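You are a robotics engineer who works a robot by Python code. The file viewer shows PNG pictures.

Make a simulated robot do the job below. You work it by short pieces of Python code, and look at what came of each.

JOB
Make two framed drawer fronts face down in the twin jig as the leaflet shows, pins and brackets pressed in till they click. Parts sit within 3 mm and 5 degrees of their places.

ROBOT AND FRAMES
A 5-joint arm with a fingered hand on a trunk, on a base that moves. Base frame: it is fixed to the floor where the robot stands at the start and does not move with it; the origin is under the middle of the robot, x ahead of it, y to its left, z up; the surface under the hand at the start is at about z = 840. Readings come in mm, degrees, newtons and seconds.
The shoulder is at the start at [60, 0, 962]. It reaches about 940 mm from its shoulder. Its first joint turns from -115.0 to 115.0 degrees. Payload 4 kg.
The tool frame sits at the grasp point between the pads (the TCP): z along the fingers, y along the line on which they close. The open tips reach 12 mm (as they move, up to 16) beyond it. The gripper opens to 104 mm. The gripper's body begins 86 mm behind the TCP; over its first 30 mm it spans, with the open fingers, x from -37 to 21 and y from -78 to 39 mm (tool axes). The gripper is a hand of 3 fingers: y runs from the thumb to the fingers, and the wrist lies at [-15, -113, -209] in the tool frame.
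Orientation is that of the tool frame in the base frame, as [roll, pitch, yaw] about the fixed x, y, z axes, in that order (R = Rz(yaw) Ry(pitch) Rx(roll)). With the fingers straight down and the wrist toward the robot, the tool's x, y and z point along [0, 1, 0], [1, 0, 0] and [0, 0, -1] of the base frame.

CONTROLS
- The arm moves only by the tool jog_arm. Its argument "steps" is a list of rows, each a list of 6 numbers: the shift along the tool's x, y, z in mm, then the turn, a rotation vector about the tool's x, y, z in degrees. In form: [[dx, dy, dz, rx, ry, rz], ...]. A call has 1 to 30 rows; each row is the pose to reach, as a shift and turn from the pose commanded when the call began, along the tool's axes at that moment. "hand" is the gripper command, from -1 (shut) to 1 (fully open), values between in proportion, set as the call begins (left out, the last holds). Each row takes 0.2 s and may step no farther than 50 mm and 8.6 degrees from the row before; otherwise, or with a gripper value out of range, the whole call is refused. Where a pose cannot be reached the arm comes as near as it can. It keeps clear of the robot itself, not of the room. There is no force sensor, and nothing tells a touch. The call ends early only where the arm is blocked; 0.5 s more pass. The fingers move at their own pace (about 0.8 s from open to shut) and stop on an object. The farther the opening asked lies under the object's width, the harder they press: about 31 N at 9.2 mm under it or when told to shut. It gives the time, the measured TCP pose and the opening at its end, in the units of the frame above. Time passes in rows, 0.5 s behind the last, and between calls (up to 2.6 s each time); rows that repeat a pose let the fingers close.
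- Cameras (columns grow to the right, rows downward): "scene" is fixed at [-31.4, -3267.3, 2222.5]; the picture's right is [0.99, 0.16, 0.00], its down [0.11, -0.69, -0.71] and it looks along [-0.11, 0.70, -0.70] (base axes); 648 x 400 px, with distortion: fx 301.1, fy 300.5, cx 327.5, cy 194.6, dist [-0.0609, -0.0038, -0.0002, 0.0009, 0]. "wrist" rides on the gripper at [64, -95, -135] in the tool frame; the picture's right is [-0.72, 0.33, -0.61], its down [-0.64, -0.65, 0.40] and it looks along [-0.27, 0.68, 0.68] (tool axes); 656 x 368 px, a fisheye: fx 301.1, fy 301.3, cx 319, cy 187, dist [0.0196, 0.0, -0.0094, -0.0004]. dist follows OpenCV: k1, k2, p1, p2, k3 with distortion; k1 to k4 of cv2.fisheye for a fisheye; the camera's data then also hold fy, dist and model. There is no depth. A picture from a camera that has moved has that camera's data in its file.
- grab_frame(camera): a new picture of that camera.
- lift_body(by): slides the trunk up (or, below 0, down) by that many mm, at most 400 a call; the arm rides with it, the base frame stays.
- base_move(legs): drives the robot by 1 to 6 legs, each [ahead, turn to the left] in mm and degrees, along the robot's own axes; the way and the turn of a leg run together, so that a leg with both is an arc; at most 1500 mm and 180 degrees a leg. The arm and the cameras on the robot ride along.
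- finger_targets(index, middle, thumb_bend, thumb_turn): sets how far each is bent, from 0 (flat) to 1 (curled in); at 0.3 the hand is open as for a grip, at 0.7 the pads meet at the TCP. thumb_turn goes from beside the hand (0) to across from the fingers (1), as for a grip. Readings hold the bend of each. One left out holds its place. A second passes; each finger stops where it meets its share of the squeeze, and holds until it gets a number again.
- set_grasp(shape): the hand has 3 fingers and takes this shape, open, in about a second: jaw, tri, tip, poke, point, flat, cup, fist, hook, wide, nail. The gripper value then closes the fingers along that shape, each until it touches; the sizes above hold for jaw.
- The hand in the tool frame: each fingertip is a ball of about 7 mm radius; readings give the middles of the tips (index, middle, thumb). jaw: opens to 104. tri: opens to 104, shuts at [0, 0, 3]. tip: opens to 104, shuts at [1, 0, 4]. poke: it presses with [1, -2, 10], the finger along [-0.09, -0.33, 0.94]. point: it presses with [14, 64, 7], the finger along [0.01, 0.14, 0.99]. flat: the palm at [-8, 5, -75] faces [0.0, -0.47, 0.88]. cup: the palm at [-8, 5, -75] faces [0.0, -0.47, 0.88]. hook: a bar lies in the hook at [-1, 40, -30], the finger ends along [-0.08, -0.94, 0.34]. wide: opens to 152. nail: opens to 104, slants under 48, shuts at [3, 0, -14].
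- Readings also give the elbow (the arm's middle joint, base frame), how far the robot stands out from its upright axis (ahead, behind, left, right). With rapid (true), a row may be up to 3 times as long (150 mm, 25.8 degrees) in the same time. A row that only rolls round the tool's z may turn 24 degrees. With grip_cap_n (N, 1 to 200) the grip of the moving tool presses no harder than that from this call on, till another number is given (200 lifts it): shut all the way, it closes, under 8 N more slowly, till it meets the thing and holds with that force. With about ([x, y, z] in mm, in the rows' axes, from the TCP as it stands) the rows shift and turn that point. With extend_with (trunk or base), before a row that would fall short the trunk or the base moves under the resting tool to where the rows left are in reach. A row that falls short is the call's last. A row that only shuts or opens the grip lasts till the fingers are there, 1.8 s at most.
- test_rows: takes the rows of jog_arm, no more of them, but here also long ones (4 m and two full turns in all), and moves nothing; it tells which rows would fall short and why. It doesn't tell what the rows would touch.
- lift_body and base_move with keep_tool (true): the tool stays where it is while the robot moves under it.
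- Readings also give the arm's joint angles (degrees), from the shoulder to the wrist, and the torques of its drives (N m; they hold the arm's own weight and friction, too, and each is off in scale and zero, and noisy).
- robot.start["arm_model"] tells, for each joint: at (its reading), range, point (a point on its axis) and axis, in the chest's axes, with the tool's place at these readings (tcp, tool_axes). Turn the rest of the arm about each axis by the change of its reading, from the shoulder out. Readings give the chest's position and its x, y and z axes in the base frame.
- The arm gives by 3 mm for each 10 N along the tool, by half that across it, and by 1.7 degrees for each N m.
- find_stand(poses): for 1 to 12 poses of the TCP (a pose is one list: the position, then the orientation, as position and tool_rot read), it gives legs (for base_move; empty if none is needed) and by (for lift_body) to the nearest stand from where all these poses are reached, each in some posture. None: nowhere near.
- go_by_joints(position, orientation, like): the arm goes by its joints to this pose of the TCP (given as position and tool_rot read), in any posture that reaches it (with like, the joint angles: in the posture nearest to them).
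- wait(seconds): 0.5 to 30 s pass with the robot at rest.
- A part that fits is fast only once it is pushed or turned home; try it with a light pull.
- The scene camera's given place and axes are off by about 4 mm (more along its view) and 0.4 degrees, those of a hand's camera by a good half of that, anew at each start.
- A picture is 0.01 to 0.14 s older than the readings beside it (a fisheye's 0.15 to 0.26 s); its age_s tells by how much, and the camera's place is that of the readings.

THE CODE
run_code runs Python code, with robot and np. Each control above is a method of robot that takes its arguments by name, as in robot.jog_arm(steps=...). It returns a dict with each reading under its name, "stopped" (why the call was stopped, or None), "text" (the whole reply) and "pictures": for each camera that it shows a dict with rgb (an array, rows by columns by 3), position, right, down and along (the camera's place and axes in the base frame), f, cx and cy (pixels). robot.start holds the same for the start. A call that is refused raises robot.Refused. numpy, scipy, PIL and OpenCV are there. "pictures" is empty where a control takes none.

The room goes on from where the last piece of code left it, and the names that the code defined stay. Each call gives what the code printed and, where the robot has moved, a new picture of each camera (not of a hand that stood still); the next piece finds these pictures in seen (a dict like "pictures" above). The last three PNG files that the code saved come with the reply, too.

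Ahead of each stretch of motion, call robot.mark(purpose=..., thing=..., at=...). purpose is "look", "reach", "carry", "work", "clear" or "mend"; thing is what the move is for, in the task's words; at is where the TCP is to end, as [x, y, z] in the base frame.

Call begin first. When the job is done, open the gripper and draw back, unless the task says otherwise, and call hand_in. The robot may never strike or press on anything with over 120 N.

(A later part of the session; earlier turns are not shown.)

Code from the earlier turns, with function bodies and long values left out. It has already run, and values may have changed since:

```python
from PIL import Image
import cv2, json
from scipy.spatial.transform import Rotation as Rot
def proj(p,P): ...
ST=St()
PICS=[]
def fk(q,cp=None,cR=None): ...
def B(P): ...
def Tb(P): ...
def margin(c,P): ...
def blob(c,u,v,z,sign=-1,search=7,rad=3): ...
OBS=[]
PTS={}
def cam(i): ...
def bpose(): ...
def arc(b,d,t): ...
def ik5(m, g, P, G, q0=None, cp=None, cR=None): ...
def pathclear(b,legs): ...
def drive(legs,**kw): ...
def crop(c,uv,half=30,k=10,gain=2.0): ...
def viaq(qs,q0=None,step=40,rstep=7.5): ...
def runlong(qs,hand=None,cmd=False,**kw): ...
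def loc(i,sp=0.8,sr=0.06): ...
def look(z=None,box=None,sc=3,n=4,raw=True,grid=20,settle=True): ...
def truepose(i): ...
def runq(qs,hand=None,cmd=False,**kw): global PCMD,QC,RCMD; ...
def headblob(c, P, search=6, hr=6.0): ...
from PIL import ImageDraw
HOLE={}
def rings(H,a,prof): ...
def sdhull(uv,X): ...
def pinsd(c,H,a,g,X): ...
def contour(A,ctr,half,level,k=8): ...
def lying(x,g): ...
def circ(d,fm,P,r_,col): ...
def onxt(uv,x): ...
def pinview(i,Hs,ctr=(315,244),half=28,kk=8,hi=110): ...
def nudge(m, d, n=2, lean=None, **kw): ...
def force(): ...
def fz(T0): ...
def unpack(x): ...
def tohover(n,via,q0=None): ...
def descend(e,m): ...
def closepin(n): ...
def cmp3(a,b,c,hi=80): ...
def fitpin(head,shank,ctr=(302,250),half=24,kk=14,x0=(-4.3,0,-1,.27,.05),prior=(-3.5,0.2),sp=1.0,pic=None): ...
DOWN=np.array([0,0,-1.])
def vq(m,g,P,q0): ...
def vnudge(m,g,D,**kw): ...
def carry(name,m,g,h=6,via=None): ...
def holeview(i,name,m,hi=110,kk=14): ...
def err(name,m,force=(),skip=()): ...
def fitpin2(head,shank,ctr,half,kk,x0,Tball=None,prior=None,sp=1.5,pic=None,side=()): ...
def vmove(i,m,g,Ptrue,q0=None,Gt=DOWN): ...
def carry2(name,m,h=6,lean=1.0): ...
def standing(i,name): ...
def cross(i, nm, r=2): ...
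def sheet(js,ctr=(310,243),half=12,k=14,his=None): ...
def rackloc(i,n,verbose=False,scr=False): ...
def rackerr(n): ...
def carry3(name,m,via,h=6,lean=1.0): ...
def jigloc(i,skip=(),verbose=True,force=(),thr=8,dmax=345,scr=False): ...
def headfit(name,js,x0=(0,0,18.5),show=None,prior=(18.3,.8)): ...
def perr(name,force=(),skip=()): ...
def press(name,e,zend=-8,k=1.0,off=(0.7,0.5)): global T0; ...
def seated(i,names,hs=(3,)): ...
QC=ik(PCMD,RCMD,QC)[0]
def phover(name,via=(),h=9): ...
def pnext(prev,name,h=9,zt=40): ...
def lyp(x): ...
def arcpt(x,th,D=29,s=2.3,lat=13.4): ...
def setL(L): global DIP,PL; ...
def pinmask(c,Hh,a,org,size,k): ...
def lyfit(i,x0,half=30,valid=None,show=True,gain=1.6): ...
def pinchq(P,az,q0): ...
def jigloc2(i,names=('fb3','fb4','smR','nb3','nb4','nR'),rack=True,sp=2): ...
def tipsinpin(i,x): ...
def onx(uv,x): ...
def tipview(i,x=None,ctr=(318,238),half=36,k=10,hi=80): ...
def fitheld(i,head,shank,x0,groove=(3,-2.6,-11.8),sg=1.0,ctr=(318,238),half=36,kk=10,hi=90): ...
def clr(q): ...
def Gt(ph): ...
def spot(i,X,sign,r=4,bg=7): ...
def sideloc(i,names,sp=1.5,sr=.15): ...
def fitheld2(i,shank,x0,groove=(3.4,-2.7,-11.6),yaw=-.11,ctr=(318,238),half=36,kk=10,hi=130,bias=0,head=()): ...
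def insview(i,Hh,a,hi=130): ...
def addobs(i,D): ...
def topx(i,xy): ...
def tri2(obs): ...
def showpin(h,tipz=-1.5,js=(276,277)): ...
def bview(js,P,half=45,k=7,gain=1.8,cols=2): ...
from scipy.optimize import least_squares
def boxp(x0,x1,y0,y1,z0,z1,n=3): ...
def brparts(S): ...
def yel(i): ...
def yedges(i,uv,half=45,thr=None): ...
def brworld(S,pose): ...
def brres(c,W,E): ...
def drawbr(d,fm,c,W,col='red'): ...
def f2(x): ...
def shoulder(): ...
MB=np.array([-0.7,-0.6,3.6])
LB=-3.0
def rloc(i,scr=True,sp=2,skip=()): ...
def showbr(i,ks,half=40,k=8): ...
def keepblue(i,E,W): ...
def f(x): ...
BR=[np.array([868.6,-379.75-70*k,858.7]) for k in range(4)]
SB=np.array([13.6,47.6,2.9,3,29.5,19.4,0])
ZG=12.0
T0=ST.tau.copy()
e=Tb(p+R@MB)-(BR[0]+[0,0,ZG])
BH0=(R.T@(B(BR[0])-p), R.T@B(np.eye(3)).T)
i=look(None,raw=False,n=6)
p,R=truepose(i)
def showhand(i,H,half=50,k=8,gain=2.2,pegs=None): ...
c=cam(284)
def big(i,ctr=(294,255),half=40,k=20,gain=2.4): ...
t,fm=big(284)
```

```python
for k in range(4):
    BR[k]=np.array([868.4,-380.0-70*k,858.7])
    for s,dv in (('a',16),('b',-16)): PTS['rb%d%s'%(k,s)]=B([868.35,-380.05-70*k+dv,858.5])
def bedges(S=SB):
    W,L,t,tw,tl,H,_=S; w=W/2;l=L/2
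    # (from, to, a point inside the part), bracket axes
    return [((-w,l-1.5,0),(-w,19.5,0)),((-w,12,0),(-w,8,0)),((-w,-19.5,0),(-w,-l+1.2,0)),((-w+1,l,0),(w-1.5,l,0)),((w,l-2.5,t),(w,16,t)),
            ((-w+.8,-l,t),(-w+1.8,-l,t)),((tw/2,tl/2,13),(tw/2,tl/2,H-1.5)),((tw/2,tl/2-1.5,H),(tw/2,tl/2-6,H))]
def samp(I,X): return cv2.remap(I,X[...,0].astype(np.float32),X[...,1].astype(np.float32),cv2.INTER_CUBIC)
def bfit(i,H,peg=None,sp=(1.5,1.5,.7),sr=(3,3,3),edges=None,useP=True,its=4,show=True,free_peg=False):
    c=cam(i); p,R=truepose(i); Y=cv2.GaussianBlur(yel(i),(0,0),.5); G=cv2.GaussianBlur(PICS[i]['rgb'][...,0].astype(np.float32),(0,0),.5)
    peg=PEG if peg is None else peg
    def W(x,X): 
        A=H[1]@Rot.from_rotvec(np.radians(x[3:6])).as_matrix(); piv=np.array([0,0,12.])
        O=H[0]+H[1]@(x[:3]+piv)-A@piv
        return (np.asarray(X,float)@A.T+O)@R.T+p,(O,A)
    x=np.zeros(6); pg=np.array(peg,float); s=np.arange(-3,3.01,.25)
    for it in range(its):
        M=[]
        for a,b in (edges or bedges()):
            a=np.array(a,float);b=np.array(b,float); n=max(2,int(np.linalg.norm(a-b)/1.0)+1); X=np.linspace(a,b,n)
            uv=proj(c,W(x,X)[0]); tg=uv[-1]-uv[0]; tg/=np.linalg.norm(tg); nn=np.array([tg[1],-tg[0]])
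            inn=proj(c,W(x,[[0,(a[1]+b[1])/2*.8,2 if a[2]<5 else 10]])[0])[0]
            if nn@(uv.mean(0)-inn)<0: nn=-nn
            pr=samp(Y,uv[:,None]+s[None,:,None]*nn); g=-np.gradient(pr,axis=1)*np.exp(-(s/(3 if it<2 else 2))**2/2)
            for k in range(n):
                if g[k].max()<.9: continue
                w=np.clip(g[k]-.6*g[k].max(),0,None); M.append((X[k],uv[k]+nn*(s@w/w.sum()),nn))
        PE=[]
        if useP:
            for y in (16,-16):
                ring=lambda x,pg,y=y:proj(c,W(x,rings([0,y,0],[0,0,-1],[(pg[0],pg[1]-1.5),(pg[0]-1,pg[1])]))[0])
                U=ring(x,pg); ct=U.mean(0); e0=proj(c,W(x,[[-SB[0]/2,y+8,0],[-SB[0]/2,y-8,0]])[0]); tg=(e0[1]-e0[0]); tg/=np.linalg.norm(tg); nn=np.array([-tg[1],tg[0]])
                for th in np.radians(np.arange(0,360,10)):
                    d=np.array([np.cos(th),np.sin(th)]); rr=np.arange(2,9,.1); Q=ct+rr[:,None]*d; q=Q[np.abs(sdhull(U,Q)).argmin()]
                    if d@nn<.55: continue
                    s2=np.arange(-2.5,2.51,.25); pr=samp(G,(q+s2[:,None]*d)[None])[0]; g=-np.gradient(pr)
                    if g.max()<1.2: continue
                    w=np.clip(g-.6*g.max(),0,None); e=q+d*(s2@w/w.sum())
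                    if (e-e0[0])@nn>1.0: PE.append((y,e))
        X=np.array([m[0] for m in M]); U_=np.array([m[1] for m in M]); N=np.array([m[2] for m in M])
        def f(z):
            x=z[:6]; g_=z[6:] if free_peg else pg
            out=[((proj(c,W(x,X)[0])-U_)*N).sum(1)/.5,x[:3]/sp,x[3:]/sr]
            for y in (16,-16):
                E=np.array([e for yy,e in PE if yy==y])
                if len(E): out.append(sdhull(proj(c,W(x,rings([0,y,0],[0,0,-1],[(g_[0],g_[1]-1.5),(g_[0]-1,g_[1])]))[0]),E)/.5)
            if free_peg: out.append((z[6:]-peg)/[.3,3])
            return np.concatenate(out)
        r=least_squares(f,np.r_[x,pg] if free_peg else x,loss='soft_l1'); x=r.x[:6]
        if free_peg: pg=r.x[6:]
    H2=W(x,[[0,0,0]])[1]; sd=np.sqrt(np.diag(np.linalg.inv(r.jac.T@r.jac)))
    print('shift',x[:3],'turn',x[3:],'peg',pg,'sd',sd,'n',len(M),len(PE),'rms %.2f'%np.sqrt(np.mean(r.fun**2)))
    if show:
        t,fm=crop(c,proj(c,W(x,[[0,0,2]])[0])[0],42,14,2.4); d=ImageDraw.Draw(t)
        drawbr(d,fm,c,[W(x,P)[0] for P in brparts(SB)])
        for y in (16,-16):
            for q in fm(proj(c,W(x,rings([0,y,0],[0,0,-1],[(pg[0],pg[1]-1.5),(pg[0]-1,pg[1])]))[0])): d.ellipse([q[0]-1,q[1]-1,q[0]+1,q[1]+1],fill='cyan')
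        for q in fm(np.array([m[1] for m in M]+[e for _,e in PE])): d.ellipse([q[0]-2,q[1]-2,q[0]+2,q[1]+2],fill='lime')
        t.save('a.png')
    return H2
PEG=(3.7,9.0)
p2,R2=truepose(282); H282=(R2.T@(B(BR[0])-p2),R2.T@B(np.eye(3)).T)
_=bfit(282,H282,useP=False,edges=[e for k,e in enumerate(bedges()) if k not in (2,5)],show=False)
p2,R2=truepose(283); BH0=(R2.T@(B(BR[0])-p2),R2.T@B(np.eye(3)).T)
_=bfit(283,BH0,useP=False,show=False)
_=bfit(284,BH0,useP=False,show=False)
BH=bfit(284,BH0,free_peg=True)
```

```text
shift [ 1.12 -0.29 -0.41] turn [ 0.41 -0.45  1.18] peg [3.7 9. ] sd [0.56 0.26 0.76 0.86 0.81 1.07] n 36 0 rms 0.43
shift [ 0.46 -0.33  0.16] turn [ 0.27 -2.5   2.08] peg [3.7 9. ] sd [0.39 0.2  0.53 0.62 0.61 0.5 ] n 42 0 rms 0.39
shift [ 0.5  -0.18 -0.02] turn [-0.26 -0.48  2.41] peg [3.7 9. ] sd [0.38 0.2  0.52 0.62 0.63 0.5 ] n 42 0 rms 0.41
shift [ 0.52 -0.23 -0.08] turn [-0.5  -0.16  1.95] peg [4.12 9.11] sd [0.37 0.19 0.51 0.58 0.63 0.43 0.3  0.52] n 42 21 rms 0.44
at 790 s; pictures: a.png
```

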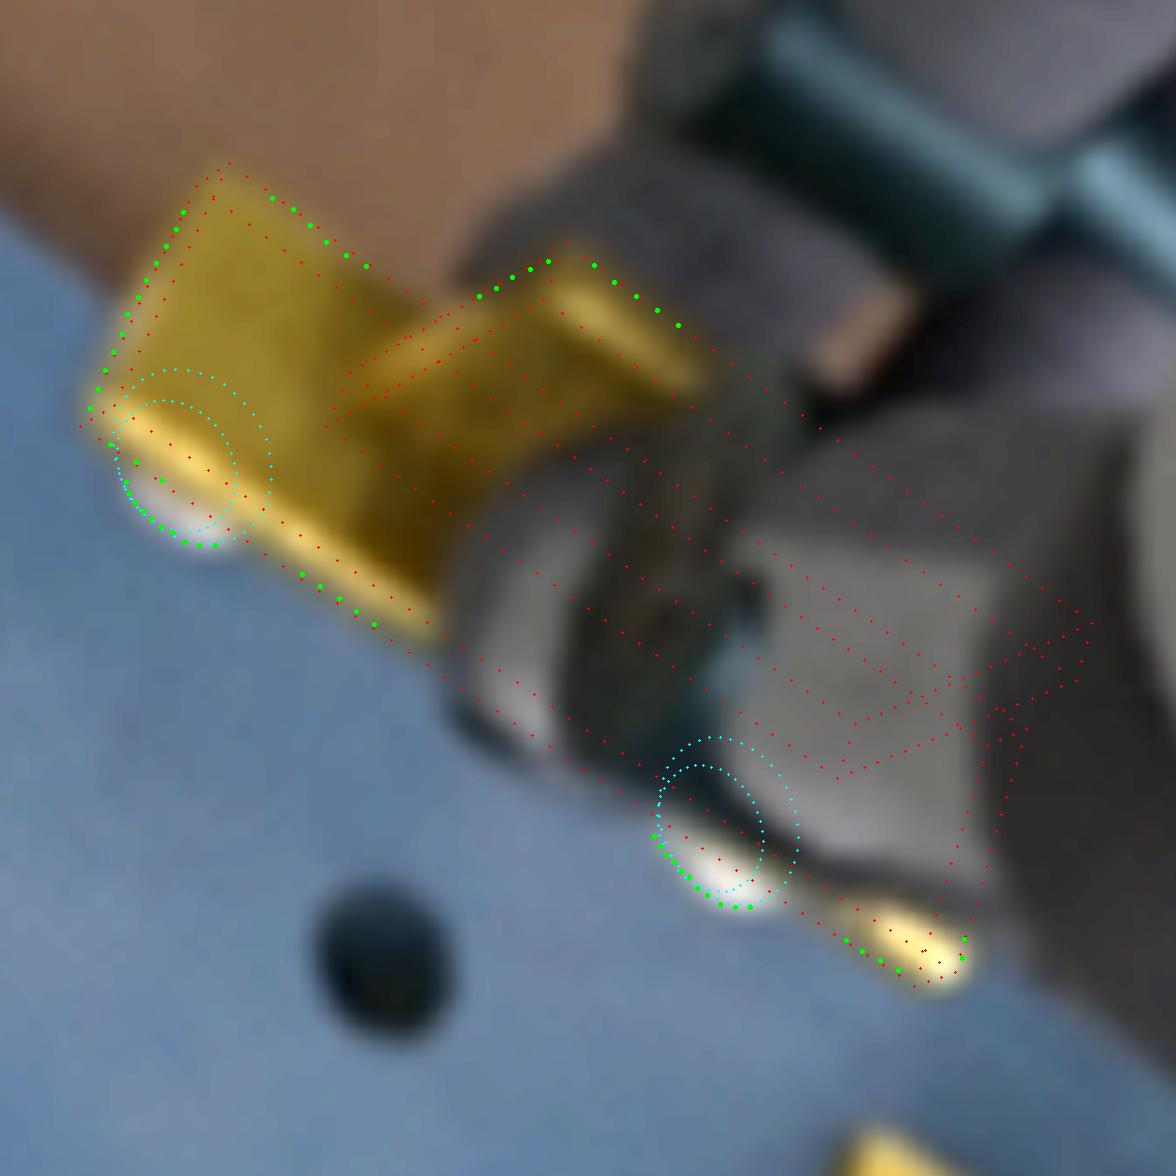

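```python
PEG=(4.0,9.2)
TG={'fR':('fb3','fb4'),'fL':('fb1','fb2'),'nR':('nb3','nb4'),'nL':('nb1','nb2')}
def tgt(n): return (HOLE[TG[n][0]]+HOLE[TG[n][1]])/2
print({n:(tgt(n),HOLE[TG[n][0]]-HOLE[TG[n][1]]) for n in TG})
def bq(H,P,q0,cp=None,cR=None):
    q,e=ik5(H[0],-H[1][:,2],B(P),DOWN,q0,cp,cR); assert e<.3,(e,q); return q
def byaw(H,q,cp=None,cR=None):
    R=fk(q,cp,cR)[1]; a=Tb(R@H[1][:,1]); return np.degrees(np.arctan2(-a[0],a[1]))
def standfor(H,P,bias=0):
    b=bpose(); 
    def g(d):
        bb=arc(b,d,0); cp,cR=ST.cp+B([bb[0]-b[0],bb[1]-b[1],0]),ST.cR; q=bq(H,P,QC,cp,cR); return byaw(H,q,cp,cR)+bias,q
    d=P[1]-Tb(ST.p)[1]
    for it in range(4):
        y0=g(d)[0]; y1=g(d+5)[0]; d-=y0*5/(y1-y0)
    return d,g(d)[1]
print('yaw now (fk)',byaw(BH,ST.q),'true',np.degrees(np.arctan2(-Tb(R@BH[1][:,1])[0],Tb(R@BH[1][:,1])[1])))
d,q=standfor(BH,tgt('fR')+[0,0,45],-.2); print(d,q,pathclear(bpose(),[[d,0]]))
```

```text
{'fR': (array([ 714.65, -180.3 ,  871.35]), array([-0.08, 32.  ,  0.  ])), 'fL': (array([714.26, -30.31, 871.35]), array([-0.08, 32.  ,  0.  ])), 'nR': (array([ 538.38, -180.32,  871.17]), array([-0.08, 32.  ,  0.  ])), 'nL': (array([538.  , -30.32, 871.17]), array([-0.08, 32.  ,  0.  ]))}
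yaw now (fk) 2.2129724590178617 true 1.9224458048310133
208.14913562086917 [ 92.05  34.38 100.83   5.09   0.7 ] (np.float64(99.3544250484344), array([  92.1 , -228.88,   89.68]))
at 790 s; pictures: none, as the robot has not moved
```

```python
d,qt=standfor(BH,tgt('fR')+[0,0,48],-.35); print(d)
p0,R0=fk(QC); P0=Tb(p0+R0@BH[0])
q1=bq(BH,P0+[-25,0,16],QC)
runlong(viaq([q1,qt],QC,step=40),cmd=True)
drive([[float(d),0]])
QC=qt.copy(); PCMD,RCMD=fk(QC)
print(Tb(fk(ST.q)[0]+fk(ST.q)[1]@BH[0])-tgt('fR'), ST.q-QC)
i=look(None,raw=True,n=4); jigloc(i)
```

```text
206.52028073316794
t 792.0 stop None T [ 715.54 -383.76  936.7 ] rpy [177.1, -0.3, 131.7] w 0.2 q [ 91.7  34.2 100.2   5.8   0.5] tau [ -0.75 -15.58  -7.21  -0.88   0.06] base [ 367.2 -251.9  133.7] cz 1101.5
   off target [2.49 2.   1.87] [-0.2   0.14 -0.58  0.34 -0.2 ]
t 793.8 stop None T [ 717.05 -174.33  937.4 ] rpy [177.2, -0.3, 131.7] w 0.2 q [ 91.7  34.2 100.1   6.    0.5] tau [ -0.54 -16.1   -7.02  -0.91   0.07] base [226.  -99.2 133.7] cz 1101.2
planned [  91.88 -230.44   89.68] got [  92.25 -228.38   89.65] clear 99.57493790410632
[ 2.89  3.71 49.75] [-0.2   0.14 -0.68  0.54 -0.2 ]
pic 285
loc [ 0.99  0.94 -1.11 -0.14  0.   -0.06] res 0.28 5
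loc [ 0.99  0.94 -1.11 -0.14  0.   -0.06] res 0.28 5
{'fb1': [-0.16, -0.16], 'fb2': [0.1, 0.05], 'fb3': [0.05, -0.07], 'fb4': [-0.09, 0.08], 'sfL': [0.15, 0.17]}
at 794 s; pictures: scene, wrist, a.png
```

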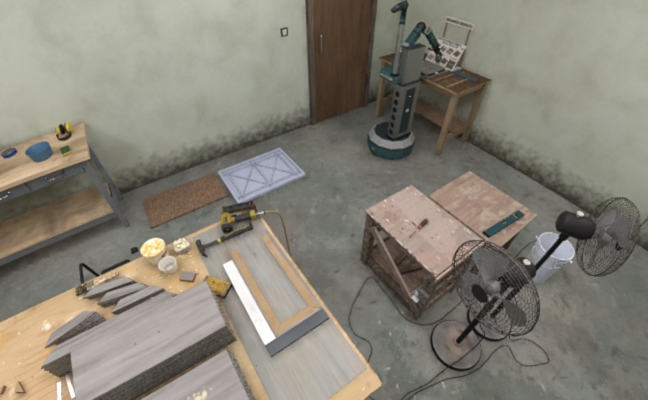

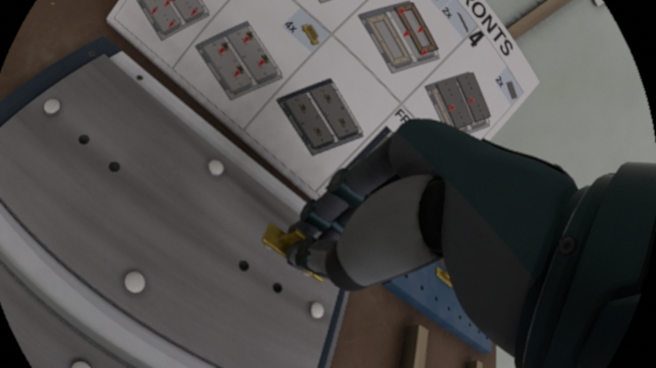

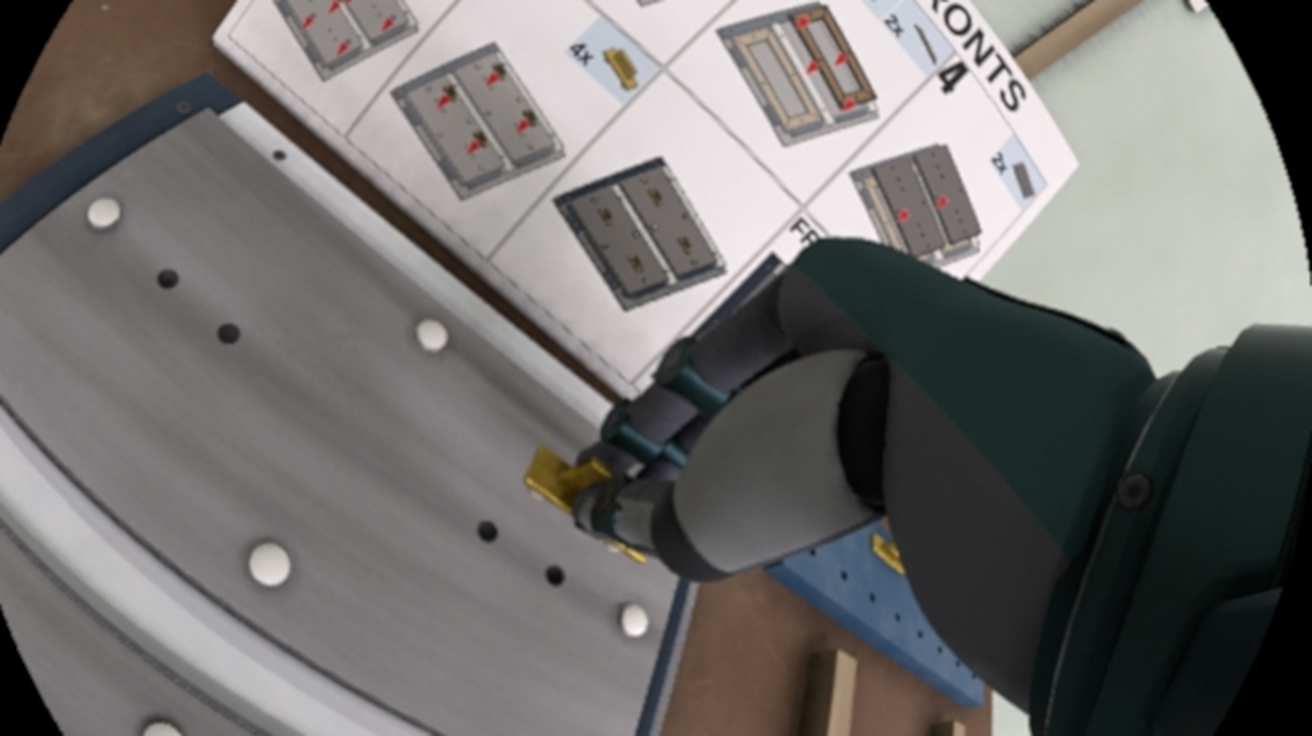

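```python
print({k:(Tb(v)-HOLE[k[1:]]).round(2) for k,v in PTS.items() if k[0]=='p' and k[1:] in HOLE})
c=cam(285)
for n in ('fN','fF','fR','fL'):
    b=headblob(c,HOLE[n]+[0,0,2.2],4,6.5); print(n,b[1]-HOLE[n][:2] if len(b[1])==2 else b[1]-HOLE[n],b[2])
BH1=bfit(285,BH0,useP=False)
def berr(i,H,n):
    p,R=truepose(i); A=Tb((R@H[1]).T).T; O=Tb(p+R@H[0]); out=[]
    for y,h in zip((16,-16),TG[n]): out.append(O+A@[0,y,-PEG[1]]-HOLE[h])
    print('pegs',out,'yaw %.2f'%np.degrees(np.arctan2(-A[0,1],A[1,1])),'up',np.degrees(A[:2,2]),'origin',O-tgt(n)); return np.mean(out,0)
e=berr(285,BH,'fR'); e=berr(285,BH1,'fR')
```

```text
{'pfL': array([ 0. , -0. ,  2.2]), 'pfb1': array([ -22.7 , -379.51,    8.13]), 'pfb2': array([ -22.83, -379.36,    8.15]), 'pfb3': array([ -23.15, -378.45,    8.32]), 'pfb4': array([ -23.26, -378.05,    8.27]), 'pfR': array([ 0. , -0. ,  2.2]), 'pfF': array([0. , 0. , 2.2]), 'pfN': array([ 0. , -0. ,  2.2]), 'pnL': array([0. , 0. , 2.2]), 'pnb1': array([ -36.13, -380.28,    8.01]), 'pnb2': array([ -36.12, -379.97,    8.28]), 'pnb3': array([ -35.66, -379.14,    8.52]), 'pnF': array([ 0. , -0. ,  2.2]), 'pnN': array([0. , 0. , 2.2])}
fN [-0.19 -0.43] 57.9282341003418
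fF [ 0.49 -0.17] 53.388336181640625
fR [ 0.02 -0.75] 59.356224060058594
fL [-0.11  0.3 ] 51.804527282714844
shift [ 0.91 -0.29 -0.77] turn [2.17 1.14 3.18] peg [4.  9.2] sd [0.48 0.24 0.67 0.6  0.67 0.52] n 42 0 rms 0.49
pegs [array([ 2.6 ,  3.79, 40.94]), array([ 2.85,  3.79, 41.02])] yaw 0.60 up [0.12 0.15] origin [ 2.75  3.81 50.18]
pegs [array([ 2.17,  4.69, 41.03]), array([ 3.09,  4.74, 39.6 ])] yaw 1.80 up [ 1.41 -2.52] origin [ 2.86  4.31 49.5 ]
at 794 s; pictures: a.png
```

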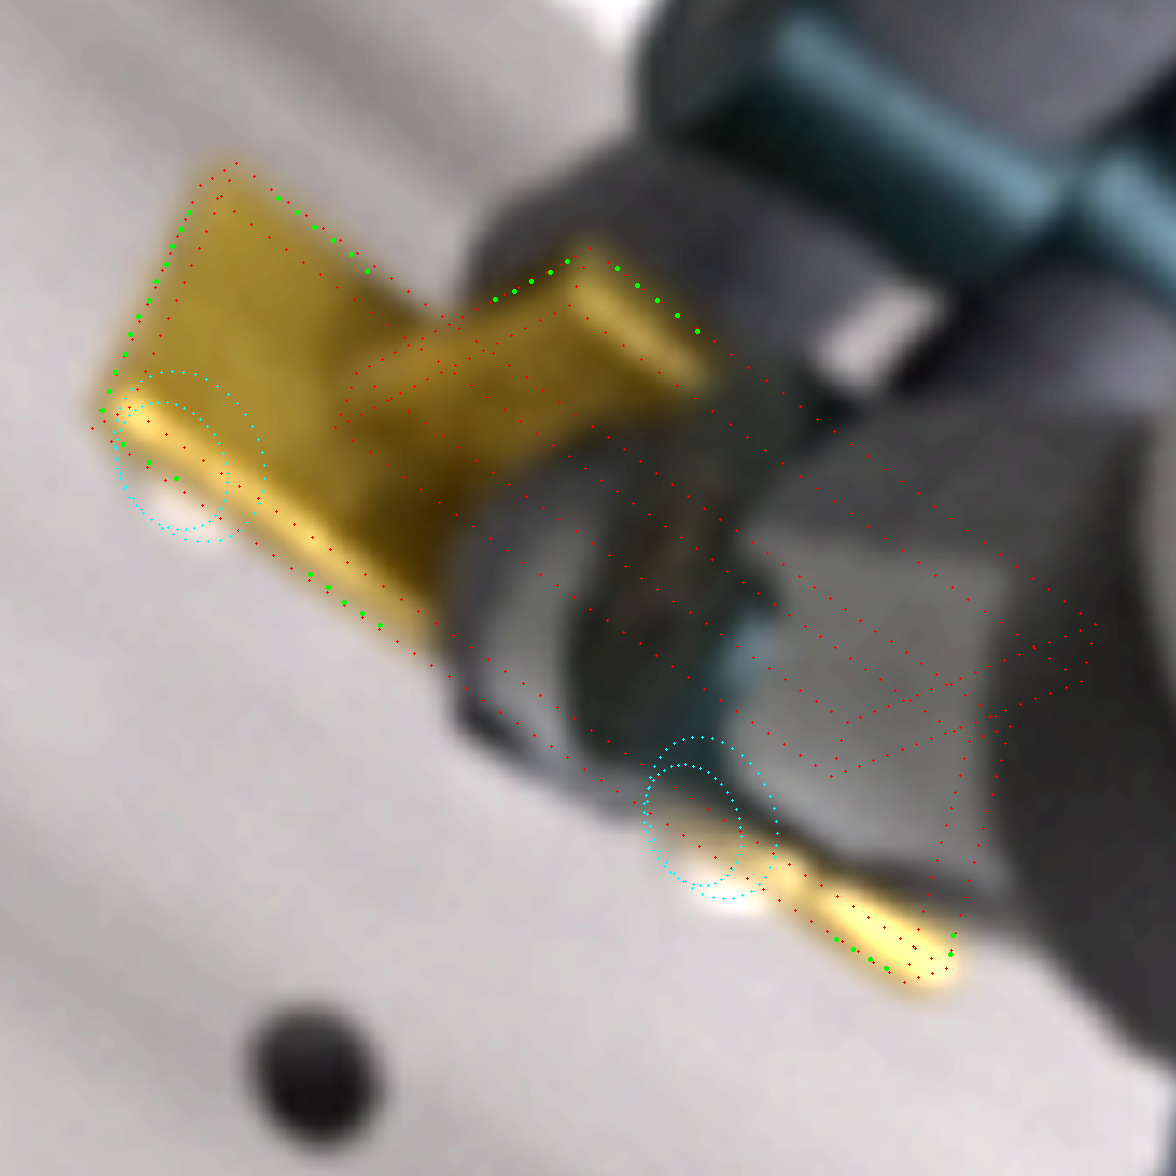

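```python
def bnudge(H,D,**kw):
    p,R=fk(QC); Pc=Tb(p+R@H[0]); G=R@(-H[1][:,2]); qs=[];q=QC
    for x in np.atleast_2d(D):
        q,e=ik5(H[0],-H[1][:,2],B(Pc+x),G,q); assert e<.3; qs.append(q)
    return runq(qs,cmd=True,**kw)
def ploc(i,skip=(),heads=('fN','fF','fR','fL','nN','nF','nL','nR'),dmax=300,force=()):
    jigloc(i,skip=skip,verbose=False,force=force); out={}
    for it in range(2):
        c=cam(i); OBS[:]=[o for o in OBS if not(o[0]==i and o[1][0]=='p')]
        for n in heads:
            P=HOLE[n]+[0,0,2.2]; PTS['p'+n]=B(P+HOFF.get(n,0)*1)
            if n in skip or margin(c,B(P)[None])[0]<12 or np.linalg.norm(B(P)-c['position'])>dmax: continue
            b=headblob(c,P,3,6.5)
            if b is not None and b[2]>30: OBS.append((i,'p'+n,b[0],None)); out[n]=(b[1]-P[:2]).round(2).tolist()
        loc(i,2,.15)
    print(out,[o[1] for o in OBS if o[0]==i])
HOFF={'fN':np.array([-.19,-.43,0]),'fF':np.array([.49,-.17,0]),'fR':np.array([.02,-.75,0]),'fL':np.array([-.11,.3,0])}
e=berr(285,BH,'fR')
t=np.array([.15,.4,.65,.85,1]); s=np.clip(t*1.8,0,1)
bnudge(BH,np.c_[-e[0]*s,-e[1]*s,-(e[2]-4)*t])
i=look(None,raw=False,n=6); ploc(i,skip=('fb3','fb4')); e=berr(i,BH,'fR')
def bshow(i,H,n,gain=1.8):
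    c=cam(i); p,R=truepose(i); O=p+R@H[0]; A=R@H[1]
    t,fm=crop(c,proj(c,O+A@[0,0,-2]),44,9,gain); t0=t.copy(); d=ImageDraw.Draw(t)
    drawbr(d,fm,c,[P@A.T+O for P in brparts(SB)])
    for y,h in zip((16,-16),TG[n]):
        for x in fm(proj(c,rings(O+A@[0,y,0],-A[:,2],[(PEG[0]-1,PEG[1])]))): d.ellipse([x[0]-1,x[1]-1,x[0]+1,x[1]+1],fill='lime')
        for x in fm(proj(c,rings(B(HOLE[h]),DOWN,[(4,0)]))): d.ellipse([x[0]-1,x[1]-1,x[0]+1,x[1]+1],fill='cyan')
    im=Image.new('RGB',(t.width*2,t.height)); im.paste(t0,(0,0)); im.paste(t,(t.width,0)); im.save('a.png')
bshow(i,BH,'fR')
```

```text
pegs [array([ 2.6 ,  3.79, 40.94]), array([ 2.85,  3.79, 41.02])] yaw 0.60 up [0.12 0.15] origin [ 2.75  3.81 50.18]
t 795.7 stop None T [ 713.76 -180.33  900.  ] rpy [177.4, -0.4, 131.1] w 0.2 q [ 92.1  37.9 101.1   1.4   0.6] tau [ -1.04 -16.17  -6.4   -0.97   0.1 ] base [226.1 -99.3 133.6] cz 1101.2
   off target [2.38 1.56 1.68] [-0.16  0.09 -0.62  0.63 -0.1 ]
pic 286
loc [-0.17  2.31 -1.55 -0.08  0.01 -0.01] res 0.11 3
loc [-0.16  2.3  -1.54 -0.08  0.01 -0.01] res 0.11 3
loc [ 0.25  1.32 -0.03 -0.17  0.15  0.05] res 0.53 6
loc [ 0.28  1.32 -0.02 -0.17  0.15  0.05] res 0.53 6
{'fN': [-0.21, -0.35], 'fF': [0.61, -0.11], 'fL': [-0.08, 0.37]} ['hfb1', 'hfb2', 'hsfL', 'pfN', 'pfF', 'pfL']
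pegs [array([-0.11, -0.69,  3.99]), array([-0.14, -0.69,  3.99])] yaw 0.10 up [0.18 0.01] origin [-0.1  -0.69 13.19]
at 796 s; pictures: scene, wrist, a.png
```

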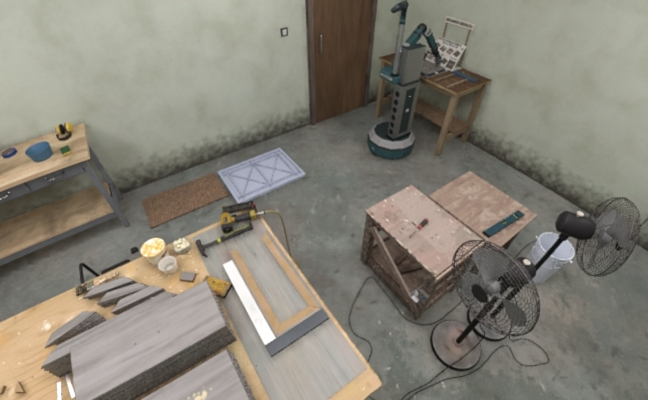

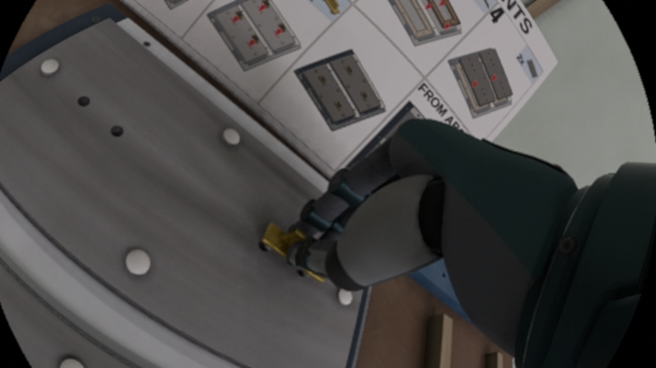

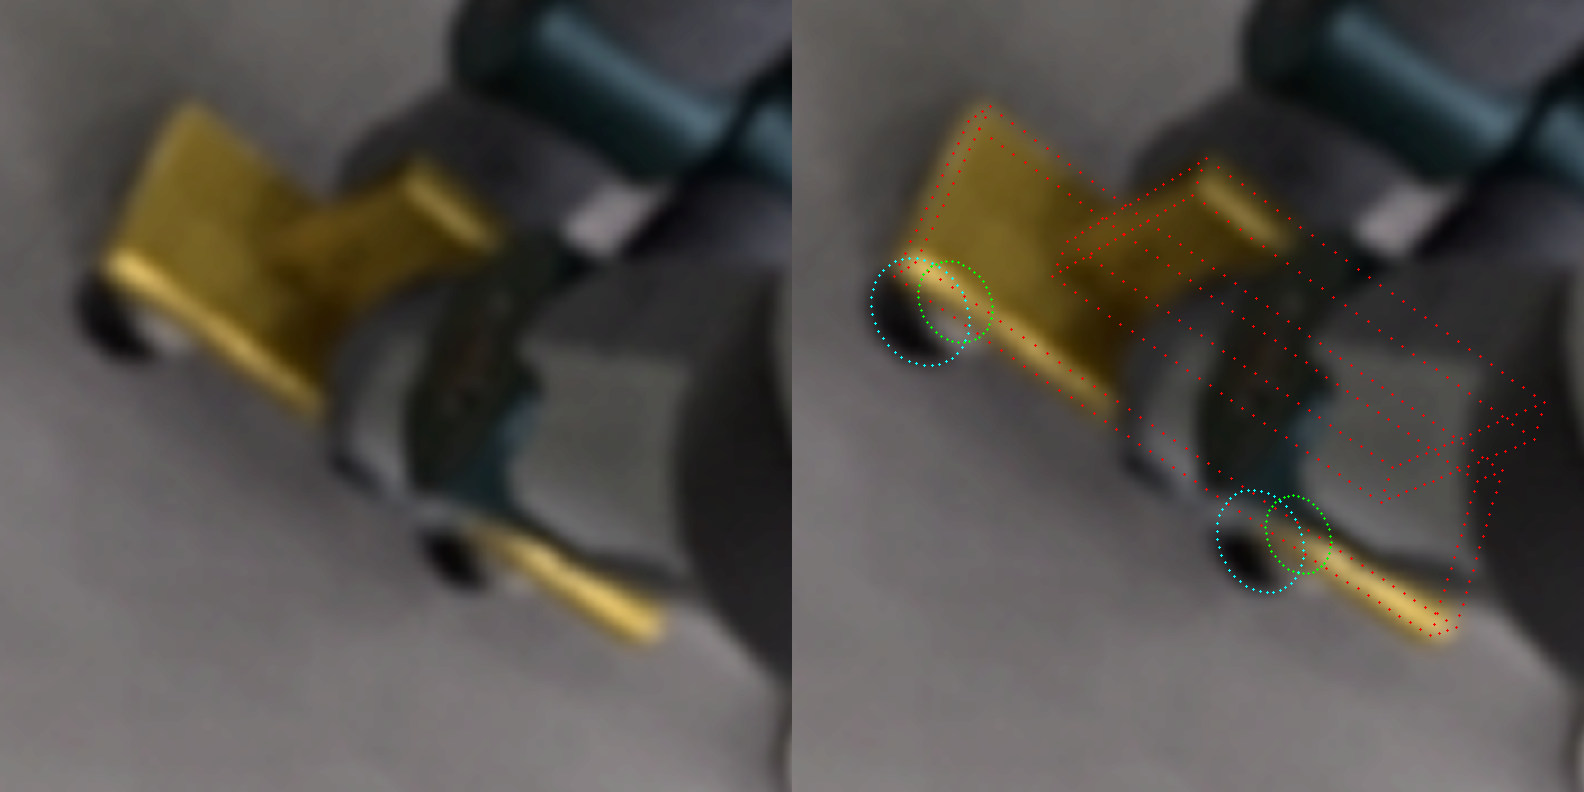

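```python
T0=ST.tau.copy()
bnudge(BH,[[0,.5,-1.5],[0,.7,-3.5],[0,.7,-5.5],[0,.7,-7.5],[0,.7,-9]])
print(fz(T0))
i=look(None,raw=False,n=6); ploc(i,skip=('fb3','fb4')); e=berr(i,BH,'fR'); bshow(i,BH,'fR'); print(ST.tips)
```

```text
t 797.4 stop None T [ 715.44 -179.31  894.7 ] rpy [177.2, -0.4, 131.1] w 0.2 q [ 92.   38.7 101.    0.5   0.6] tau [ -0.46 -13.67  -4.49  -0.12   0.02] base [226.1 -99.3 133.7] cz 1101.3
   off target [2.94 1.64 5.08] [-0.19 -0.16 -0.7   0.76 -0.1 ]
[1.  0.3 4.7]
pic 287
loc [ 0.62  1.01 -1.98 -0.11  0.05 -0.05] res 0.13 3
loc [ 0.61  1.   -1.97 -0.11  0.05 -0.05] res 0.13 3
loc [ 0.98  0.46 -1.49 -0.1   0.22 -0.07] res 0.26 6
loc [ 0.99  0.45 -1.48 -0.1   0.22 -0.07] res 0.27 6
{'fN': [-0.18, -0.39], 'fF': [0.7, -0.11], 'fL': [-0.06, 0.36]} ['hfb1', 'hfb2', 'hsfL', 'pfN', 'pfF', 'pfL']
pegs [array([ 0.46,  0.49, -1.97]), array([ 0.48,  0.49, -1.97])] yaw 0.18 up [ 0.05 -0.01] origin [0.48 0.49 7.23]
[[  6.    5.1   4.2]
 [-11.2   6.    2.5]
 [  0.7  -6.9   2. ]]
at 798 s; pictures: scene, wrist, a.png
```

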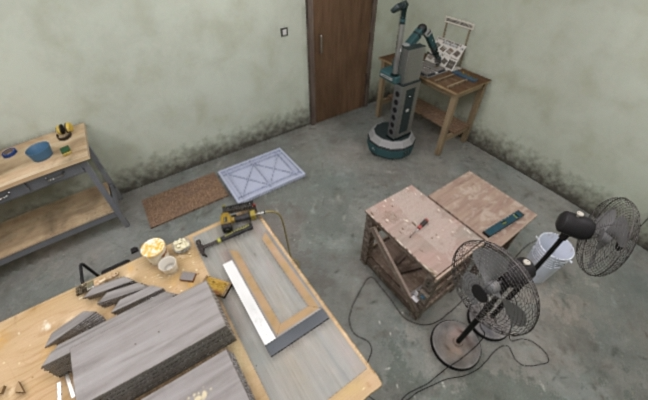

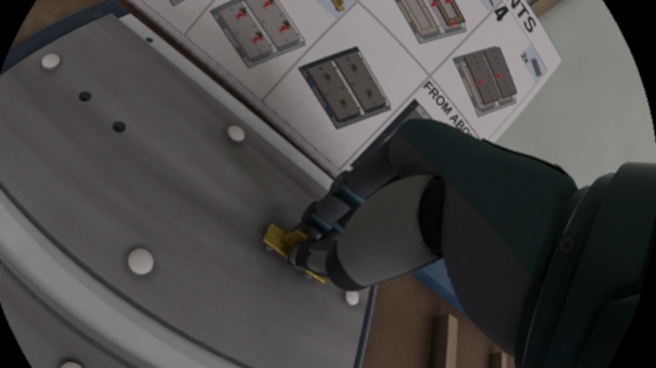

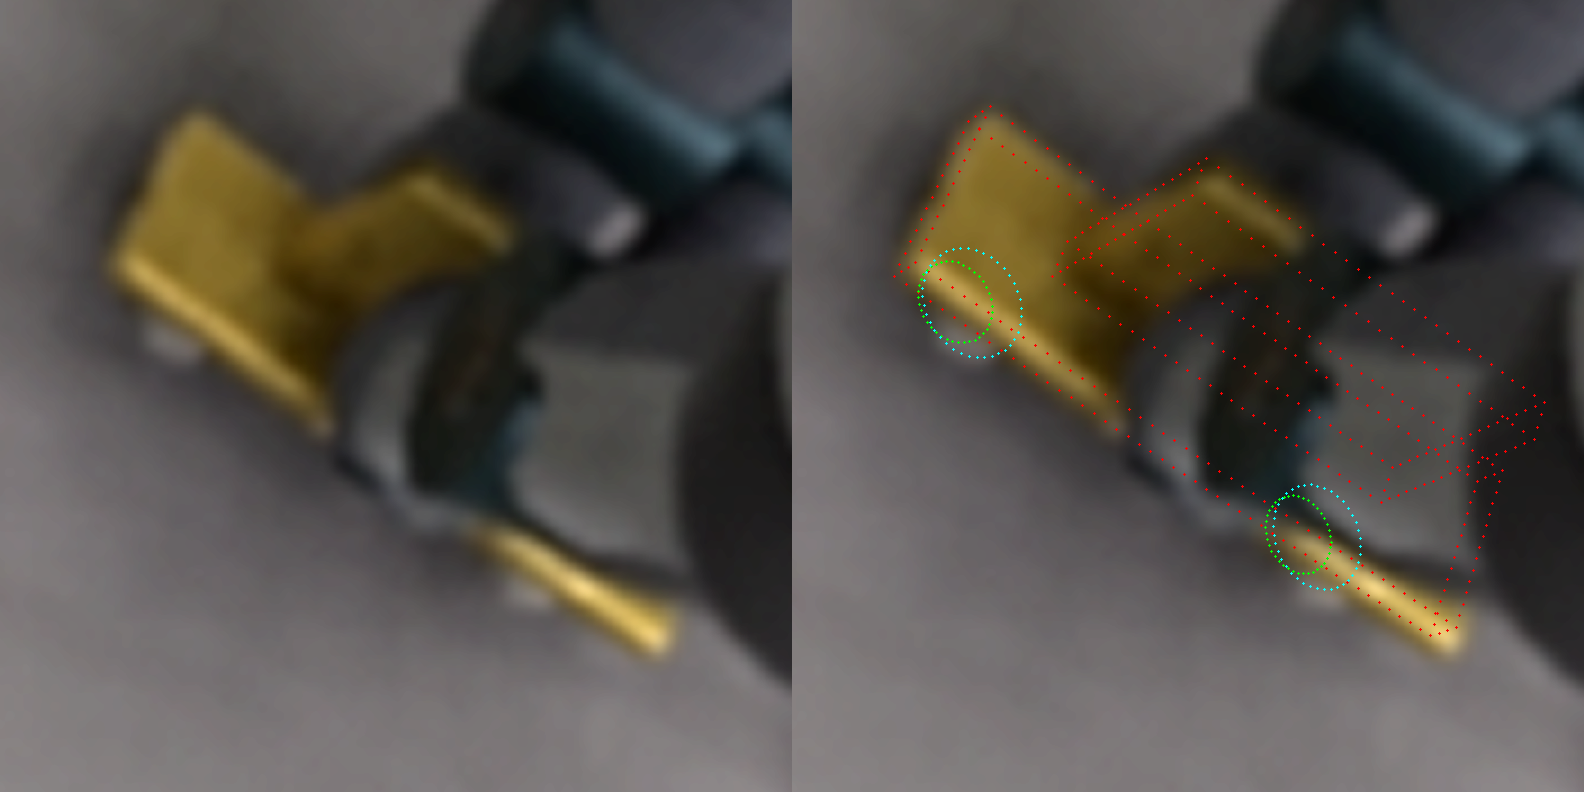

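```python
robot.mark(purpose='work',thing='bracket',at=[float(x) for x in B(tgt('fR')+[0,0,14])])
bnudge(BH,[[-.3,-.2,-3],[-.6,-.3,-6],[-1,-.4,-9]])
print(fz(T0))
i=look(None,raw=False,n=6); ploc(i,skip=('fb3','fb4')); e=berr(i,BH,'fR'); bshow(i,BH,'fR'); print(ST.tips)
```

```text
t 798.8 stop None T [ 715.2  -178.11  893.  ] rpy [176.7, -0.4, 131.3] w 0.2 q [ 92.   38.9 101.2  -0.3   0.6] tau [ 1.41 -4.93  1.5   1.65 -0.23] base [226.1 -99.3 133.7] cz 1101.3
   off target [ 2.91  2.66 12.78] [-0.23 -0.91 -0.67  1.09 -0.1 ]
[ 1.1  3.3 19.1]
pic 288
loc [ 0.2   1.62 -1.04 -0.07 -0.   -0.06] res 0.11 3
loc [ 0.2   1.62 -1.04 -0.07 -0.   -0.06] res 0.11 3
loc [ 0.5   1.04 -0.31 -0.11  0.1  -0.02] res 0.37 6
loc [ 0.51  1.04 -0.3  -0.11  0.1  -0.02] res 0.37 6
{'fN': [-0.21, -0.38], 'fF': [0.63, -0.13], 'fL': [-0.06, 0.33]} ['hfb1', 'hfb2', 'hsfL', 'pfN', 'pfF', 'pfL']
pegs [array([-0.15,  0.73, -2.91]), array([-0.15,  0.73, -2.86])] yaw 0.15 up [-0.36  0.08] origin [-0.21  0.74  6.31]
[[  5.1   5.5   3.9]
 [-11.2   6.    2.5]
 [  0.1  -6.1   2.6]]
at 799 s; pictures: scene, wrist, a.png
```

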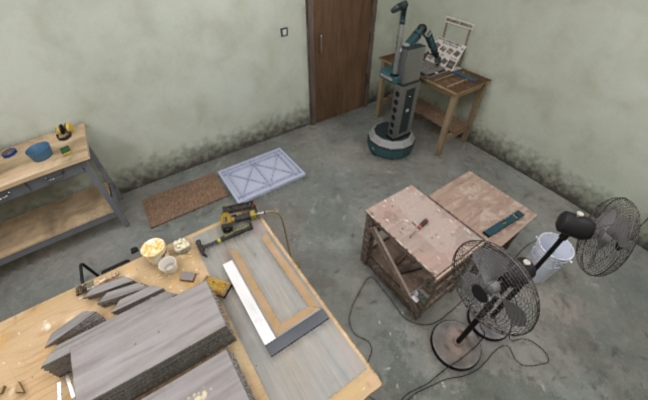

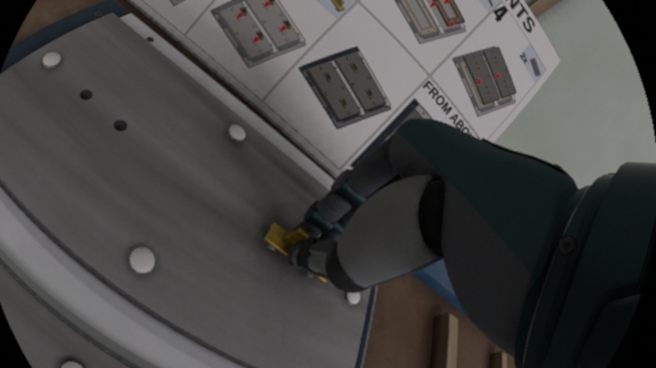

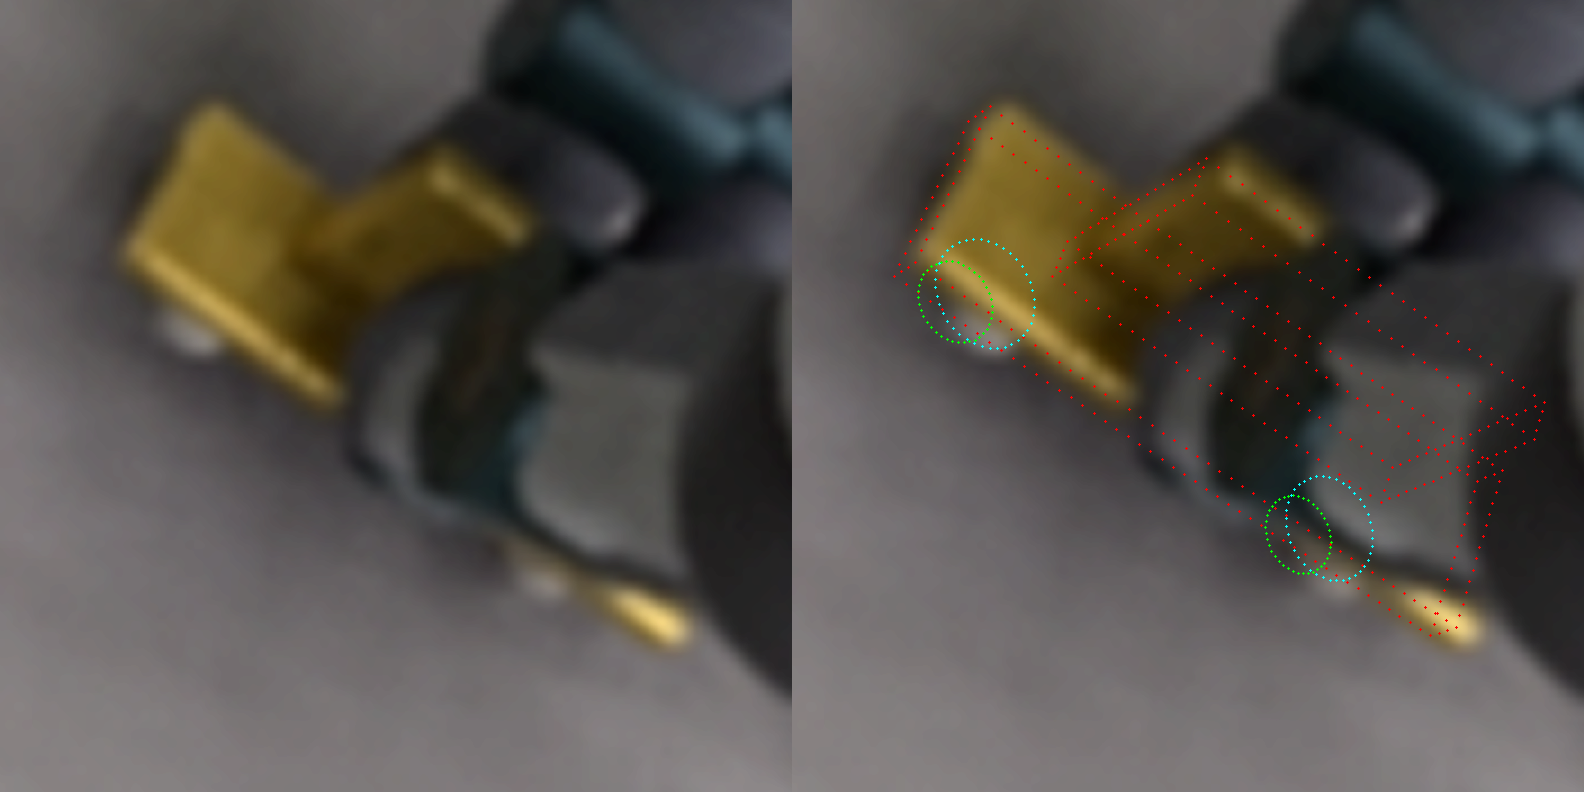

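```python
im=Image.new('RGB',(1500,1500))
for r_,i in enumerate((286,287,288)):
    c=cam(i)
    for k,h in enumerate(('fb3','fb4','fR')):
        P=HOLE[h]+(HOFF['fR']+[0,0,2.2] if h=='fR' else 0); uv=proj(c,B(P)); hf=12.5; kk=20
        t,fm=crop(c,uv,hf,kk,2.2 if k<2 else 1.5); d=ImageDraw.Draw(t)
        for x in fm(proj(c,rings(B(P),DOWN,[(4 if k<2 else 6.5,0)]))): d.ellipse([x[0]-1.5,x[1]-1.5,x[0]+1.5,x[1]+1.5],fill='cyan')
        im.paste(t,(500*k,500*r_))
im.save('a.png')
for i in (286,287,288):
    H=bfit(i,BH,useP=False,show=False,sp=(1.5,1.5,1.5)); berr(i,H,'fR')
```

```text
shift [-0.12  0.13 -0.16] turn [ 1.18  0.66 -0.14] peg [4.  9.2] sd [0.48 0.25 0.68 0.62 0.64 0.52] n 42 0 rms 0.36
pegs [array([-0.44, -0.12,  4.16]), array([-0.55, -0.11,  3.5 ])] yaw -0.05 up [ 0.84 -1.18] origin [-0.36 -0.31 13.03]
shift [-0.13 -0.22  0.27] turn [ 0.6   3.07 -0.71] peg [4.  9.2] sd [0.47 0.25 0.67 0.61 0.66 0.53] n 42 0 rms 0.36
pegs [array([-0.6 ,  0.49, -1.5 ]), array([-0.99,  0.5 , -1.83])] yaw -0.55 up [ 3.12 -0.62] origin [-0.29  0.4   7.52]
shift [ 0.8  -0.66  0.81] turn [ 0.2   3.5  -1.51] peg [4.  9.2] sd [0.49 0.26 0.69 0.62 0.69 0.56] n 42 0 rms 0.39
pegs [array([-0.23,  0.15, -2.02]), array([-1.08,  0.16, -2.06])] yaw -1.36 up [ 3.14 -0.16] origin [-0.15  0.13  7.15]
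at 799 s; pictures: a.png
```

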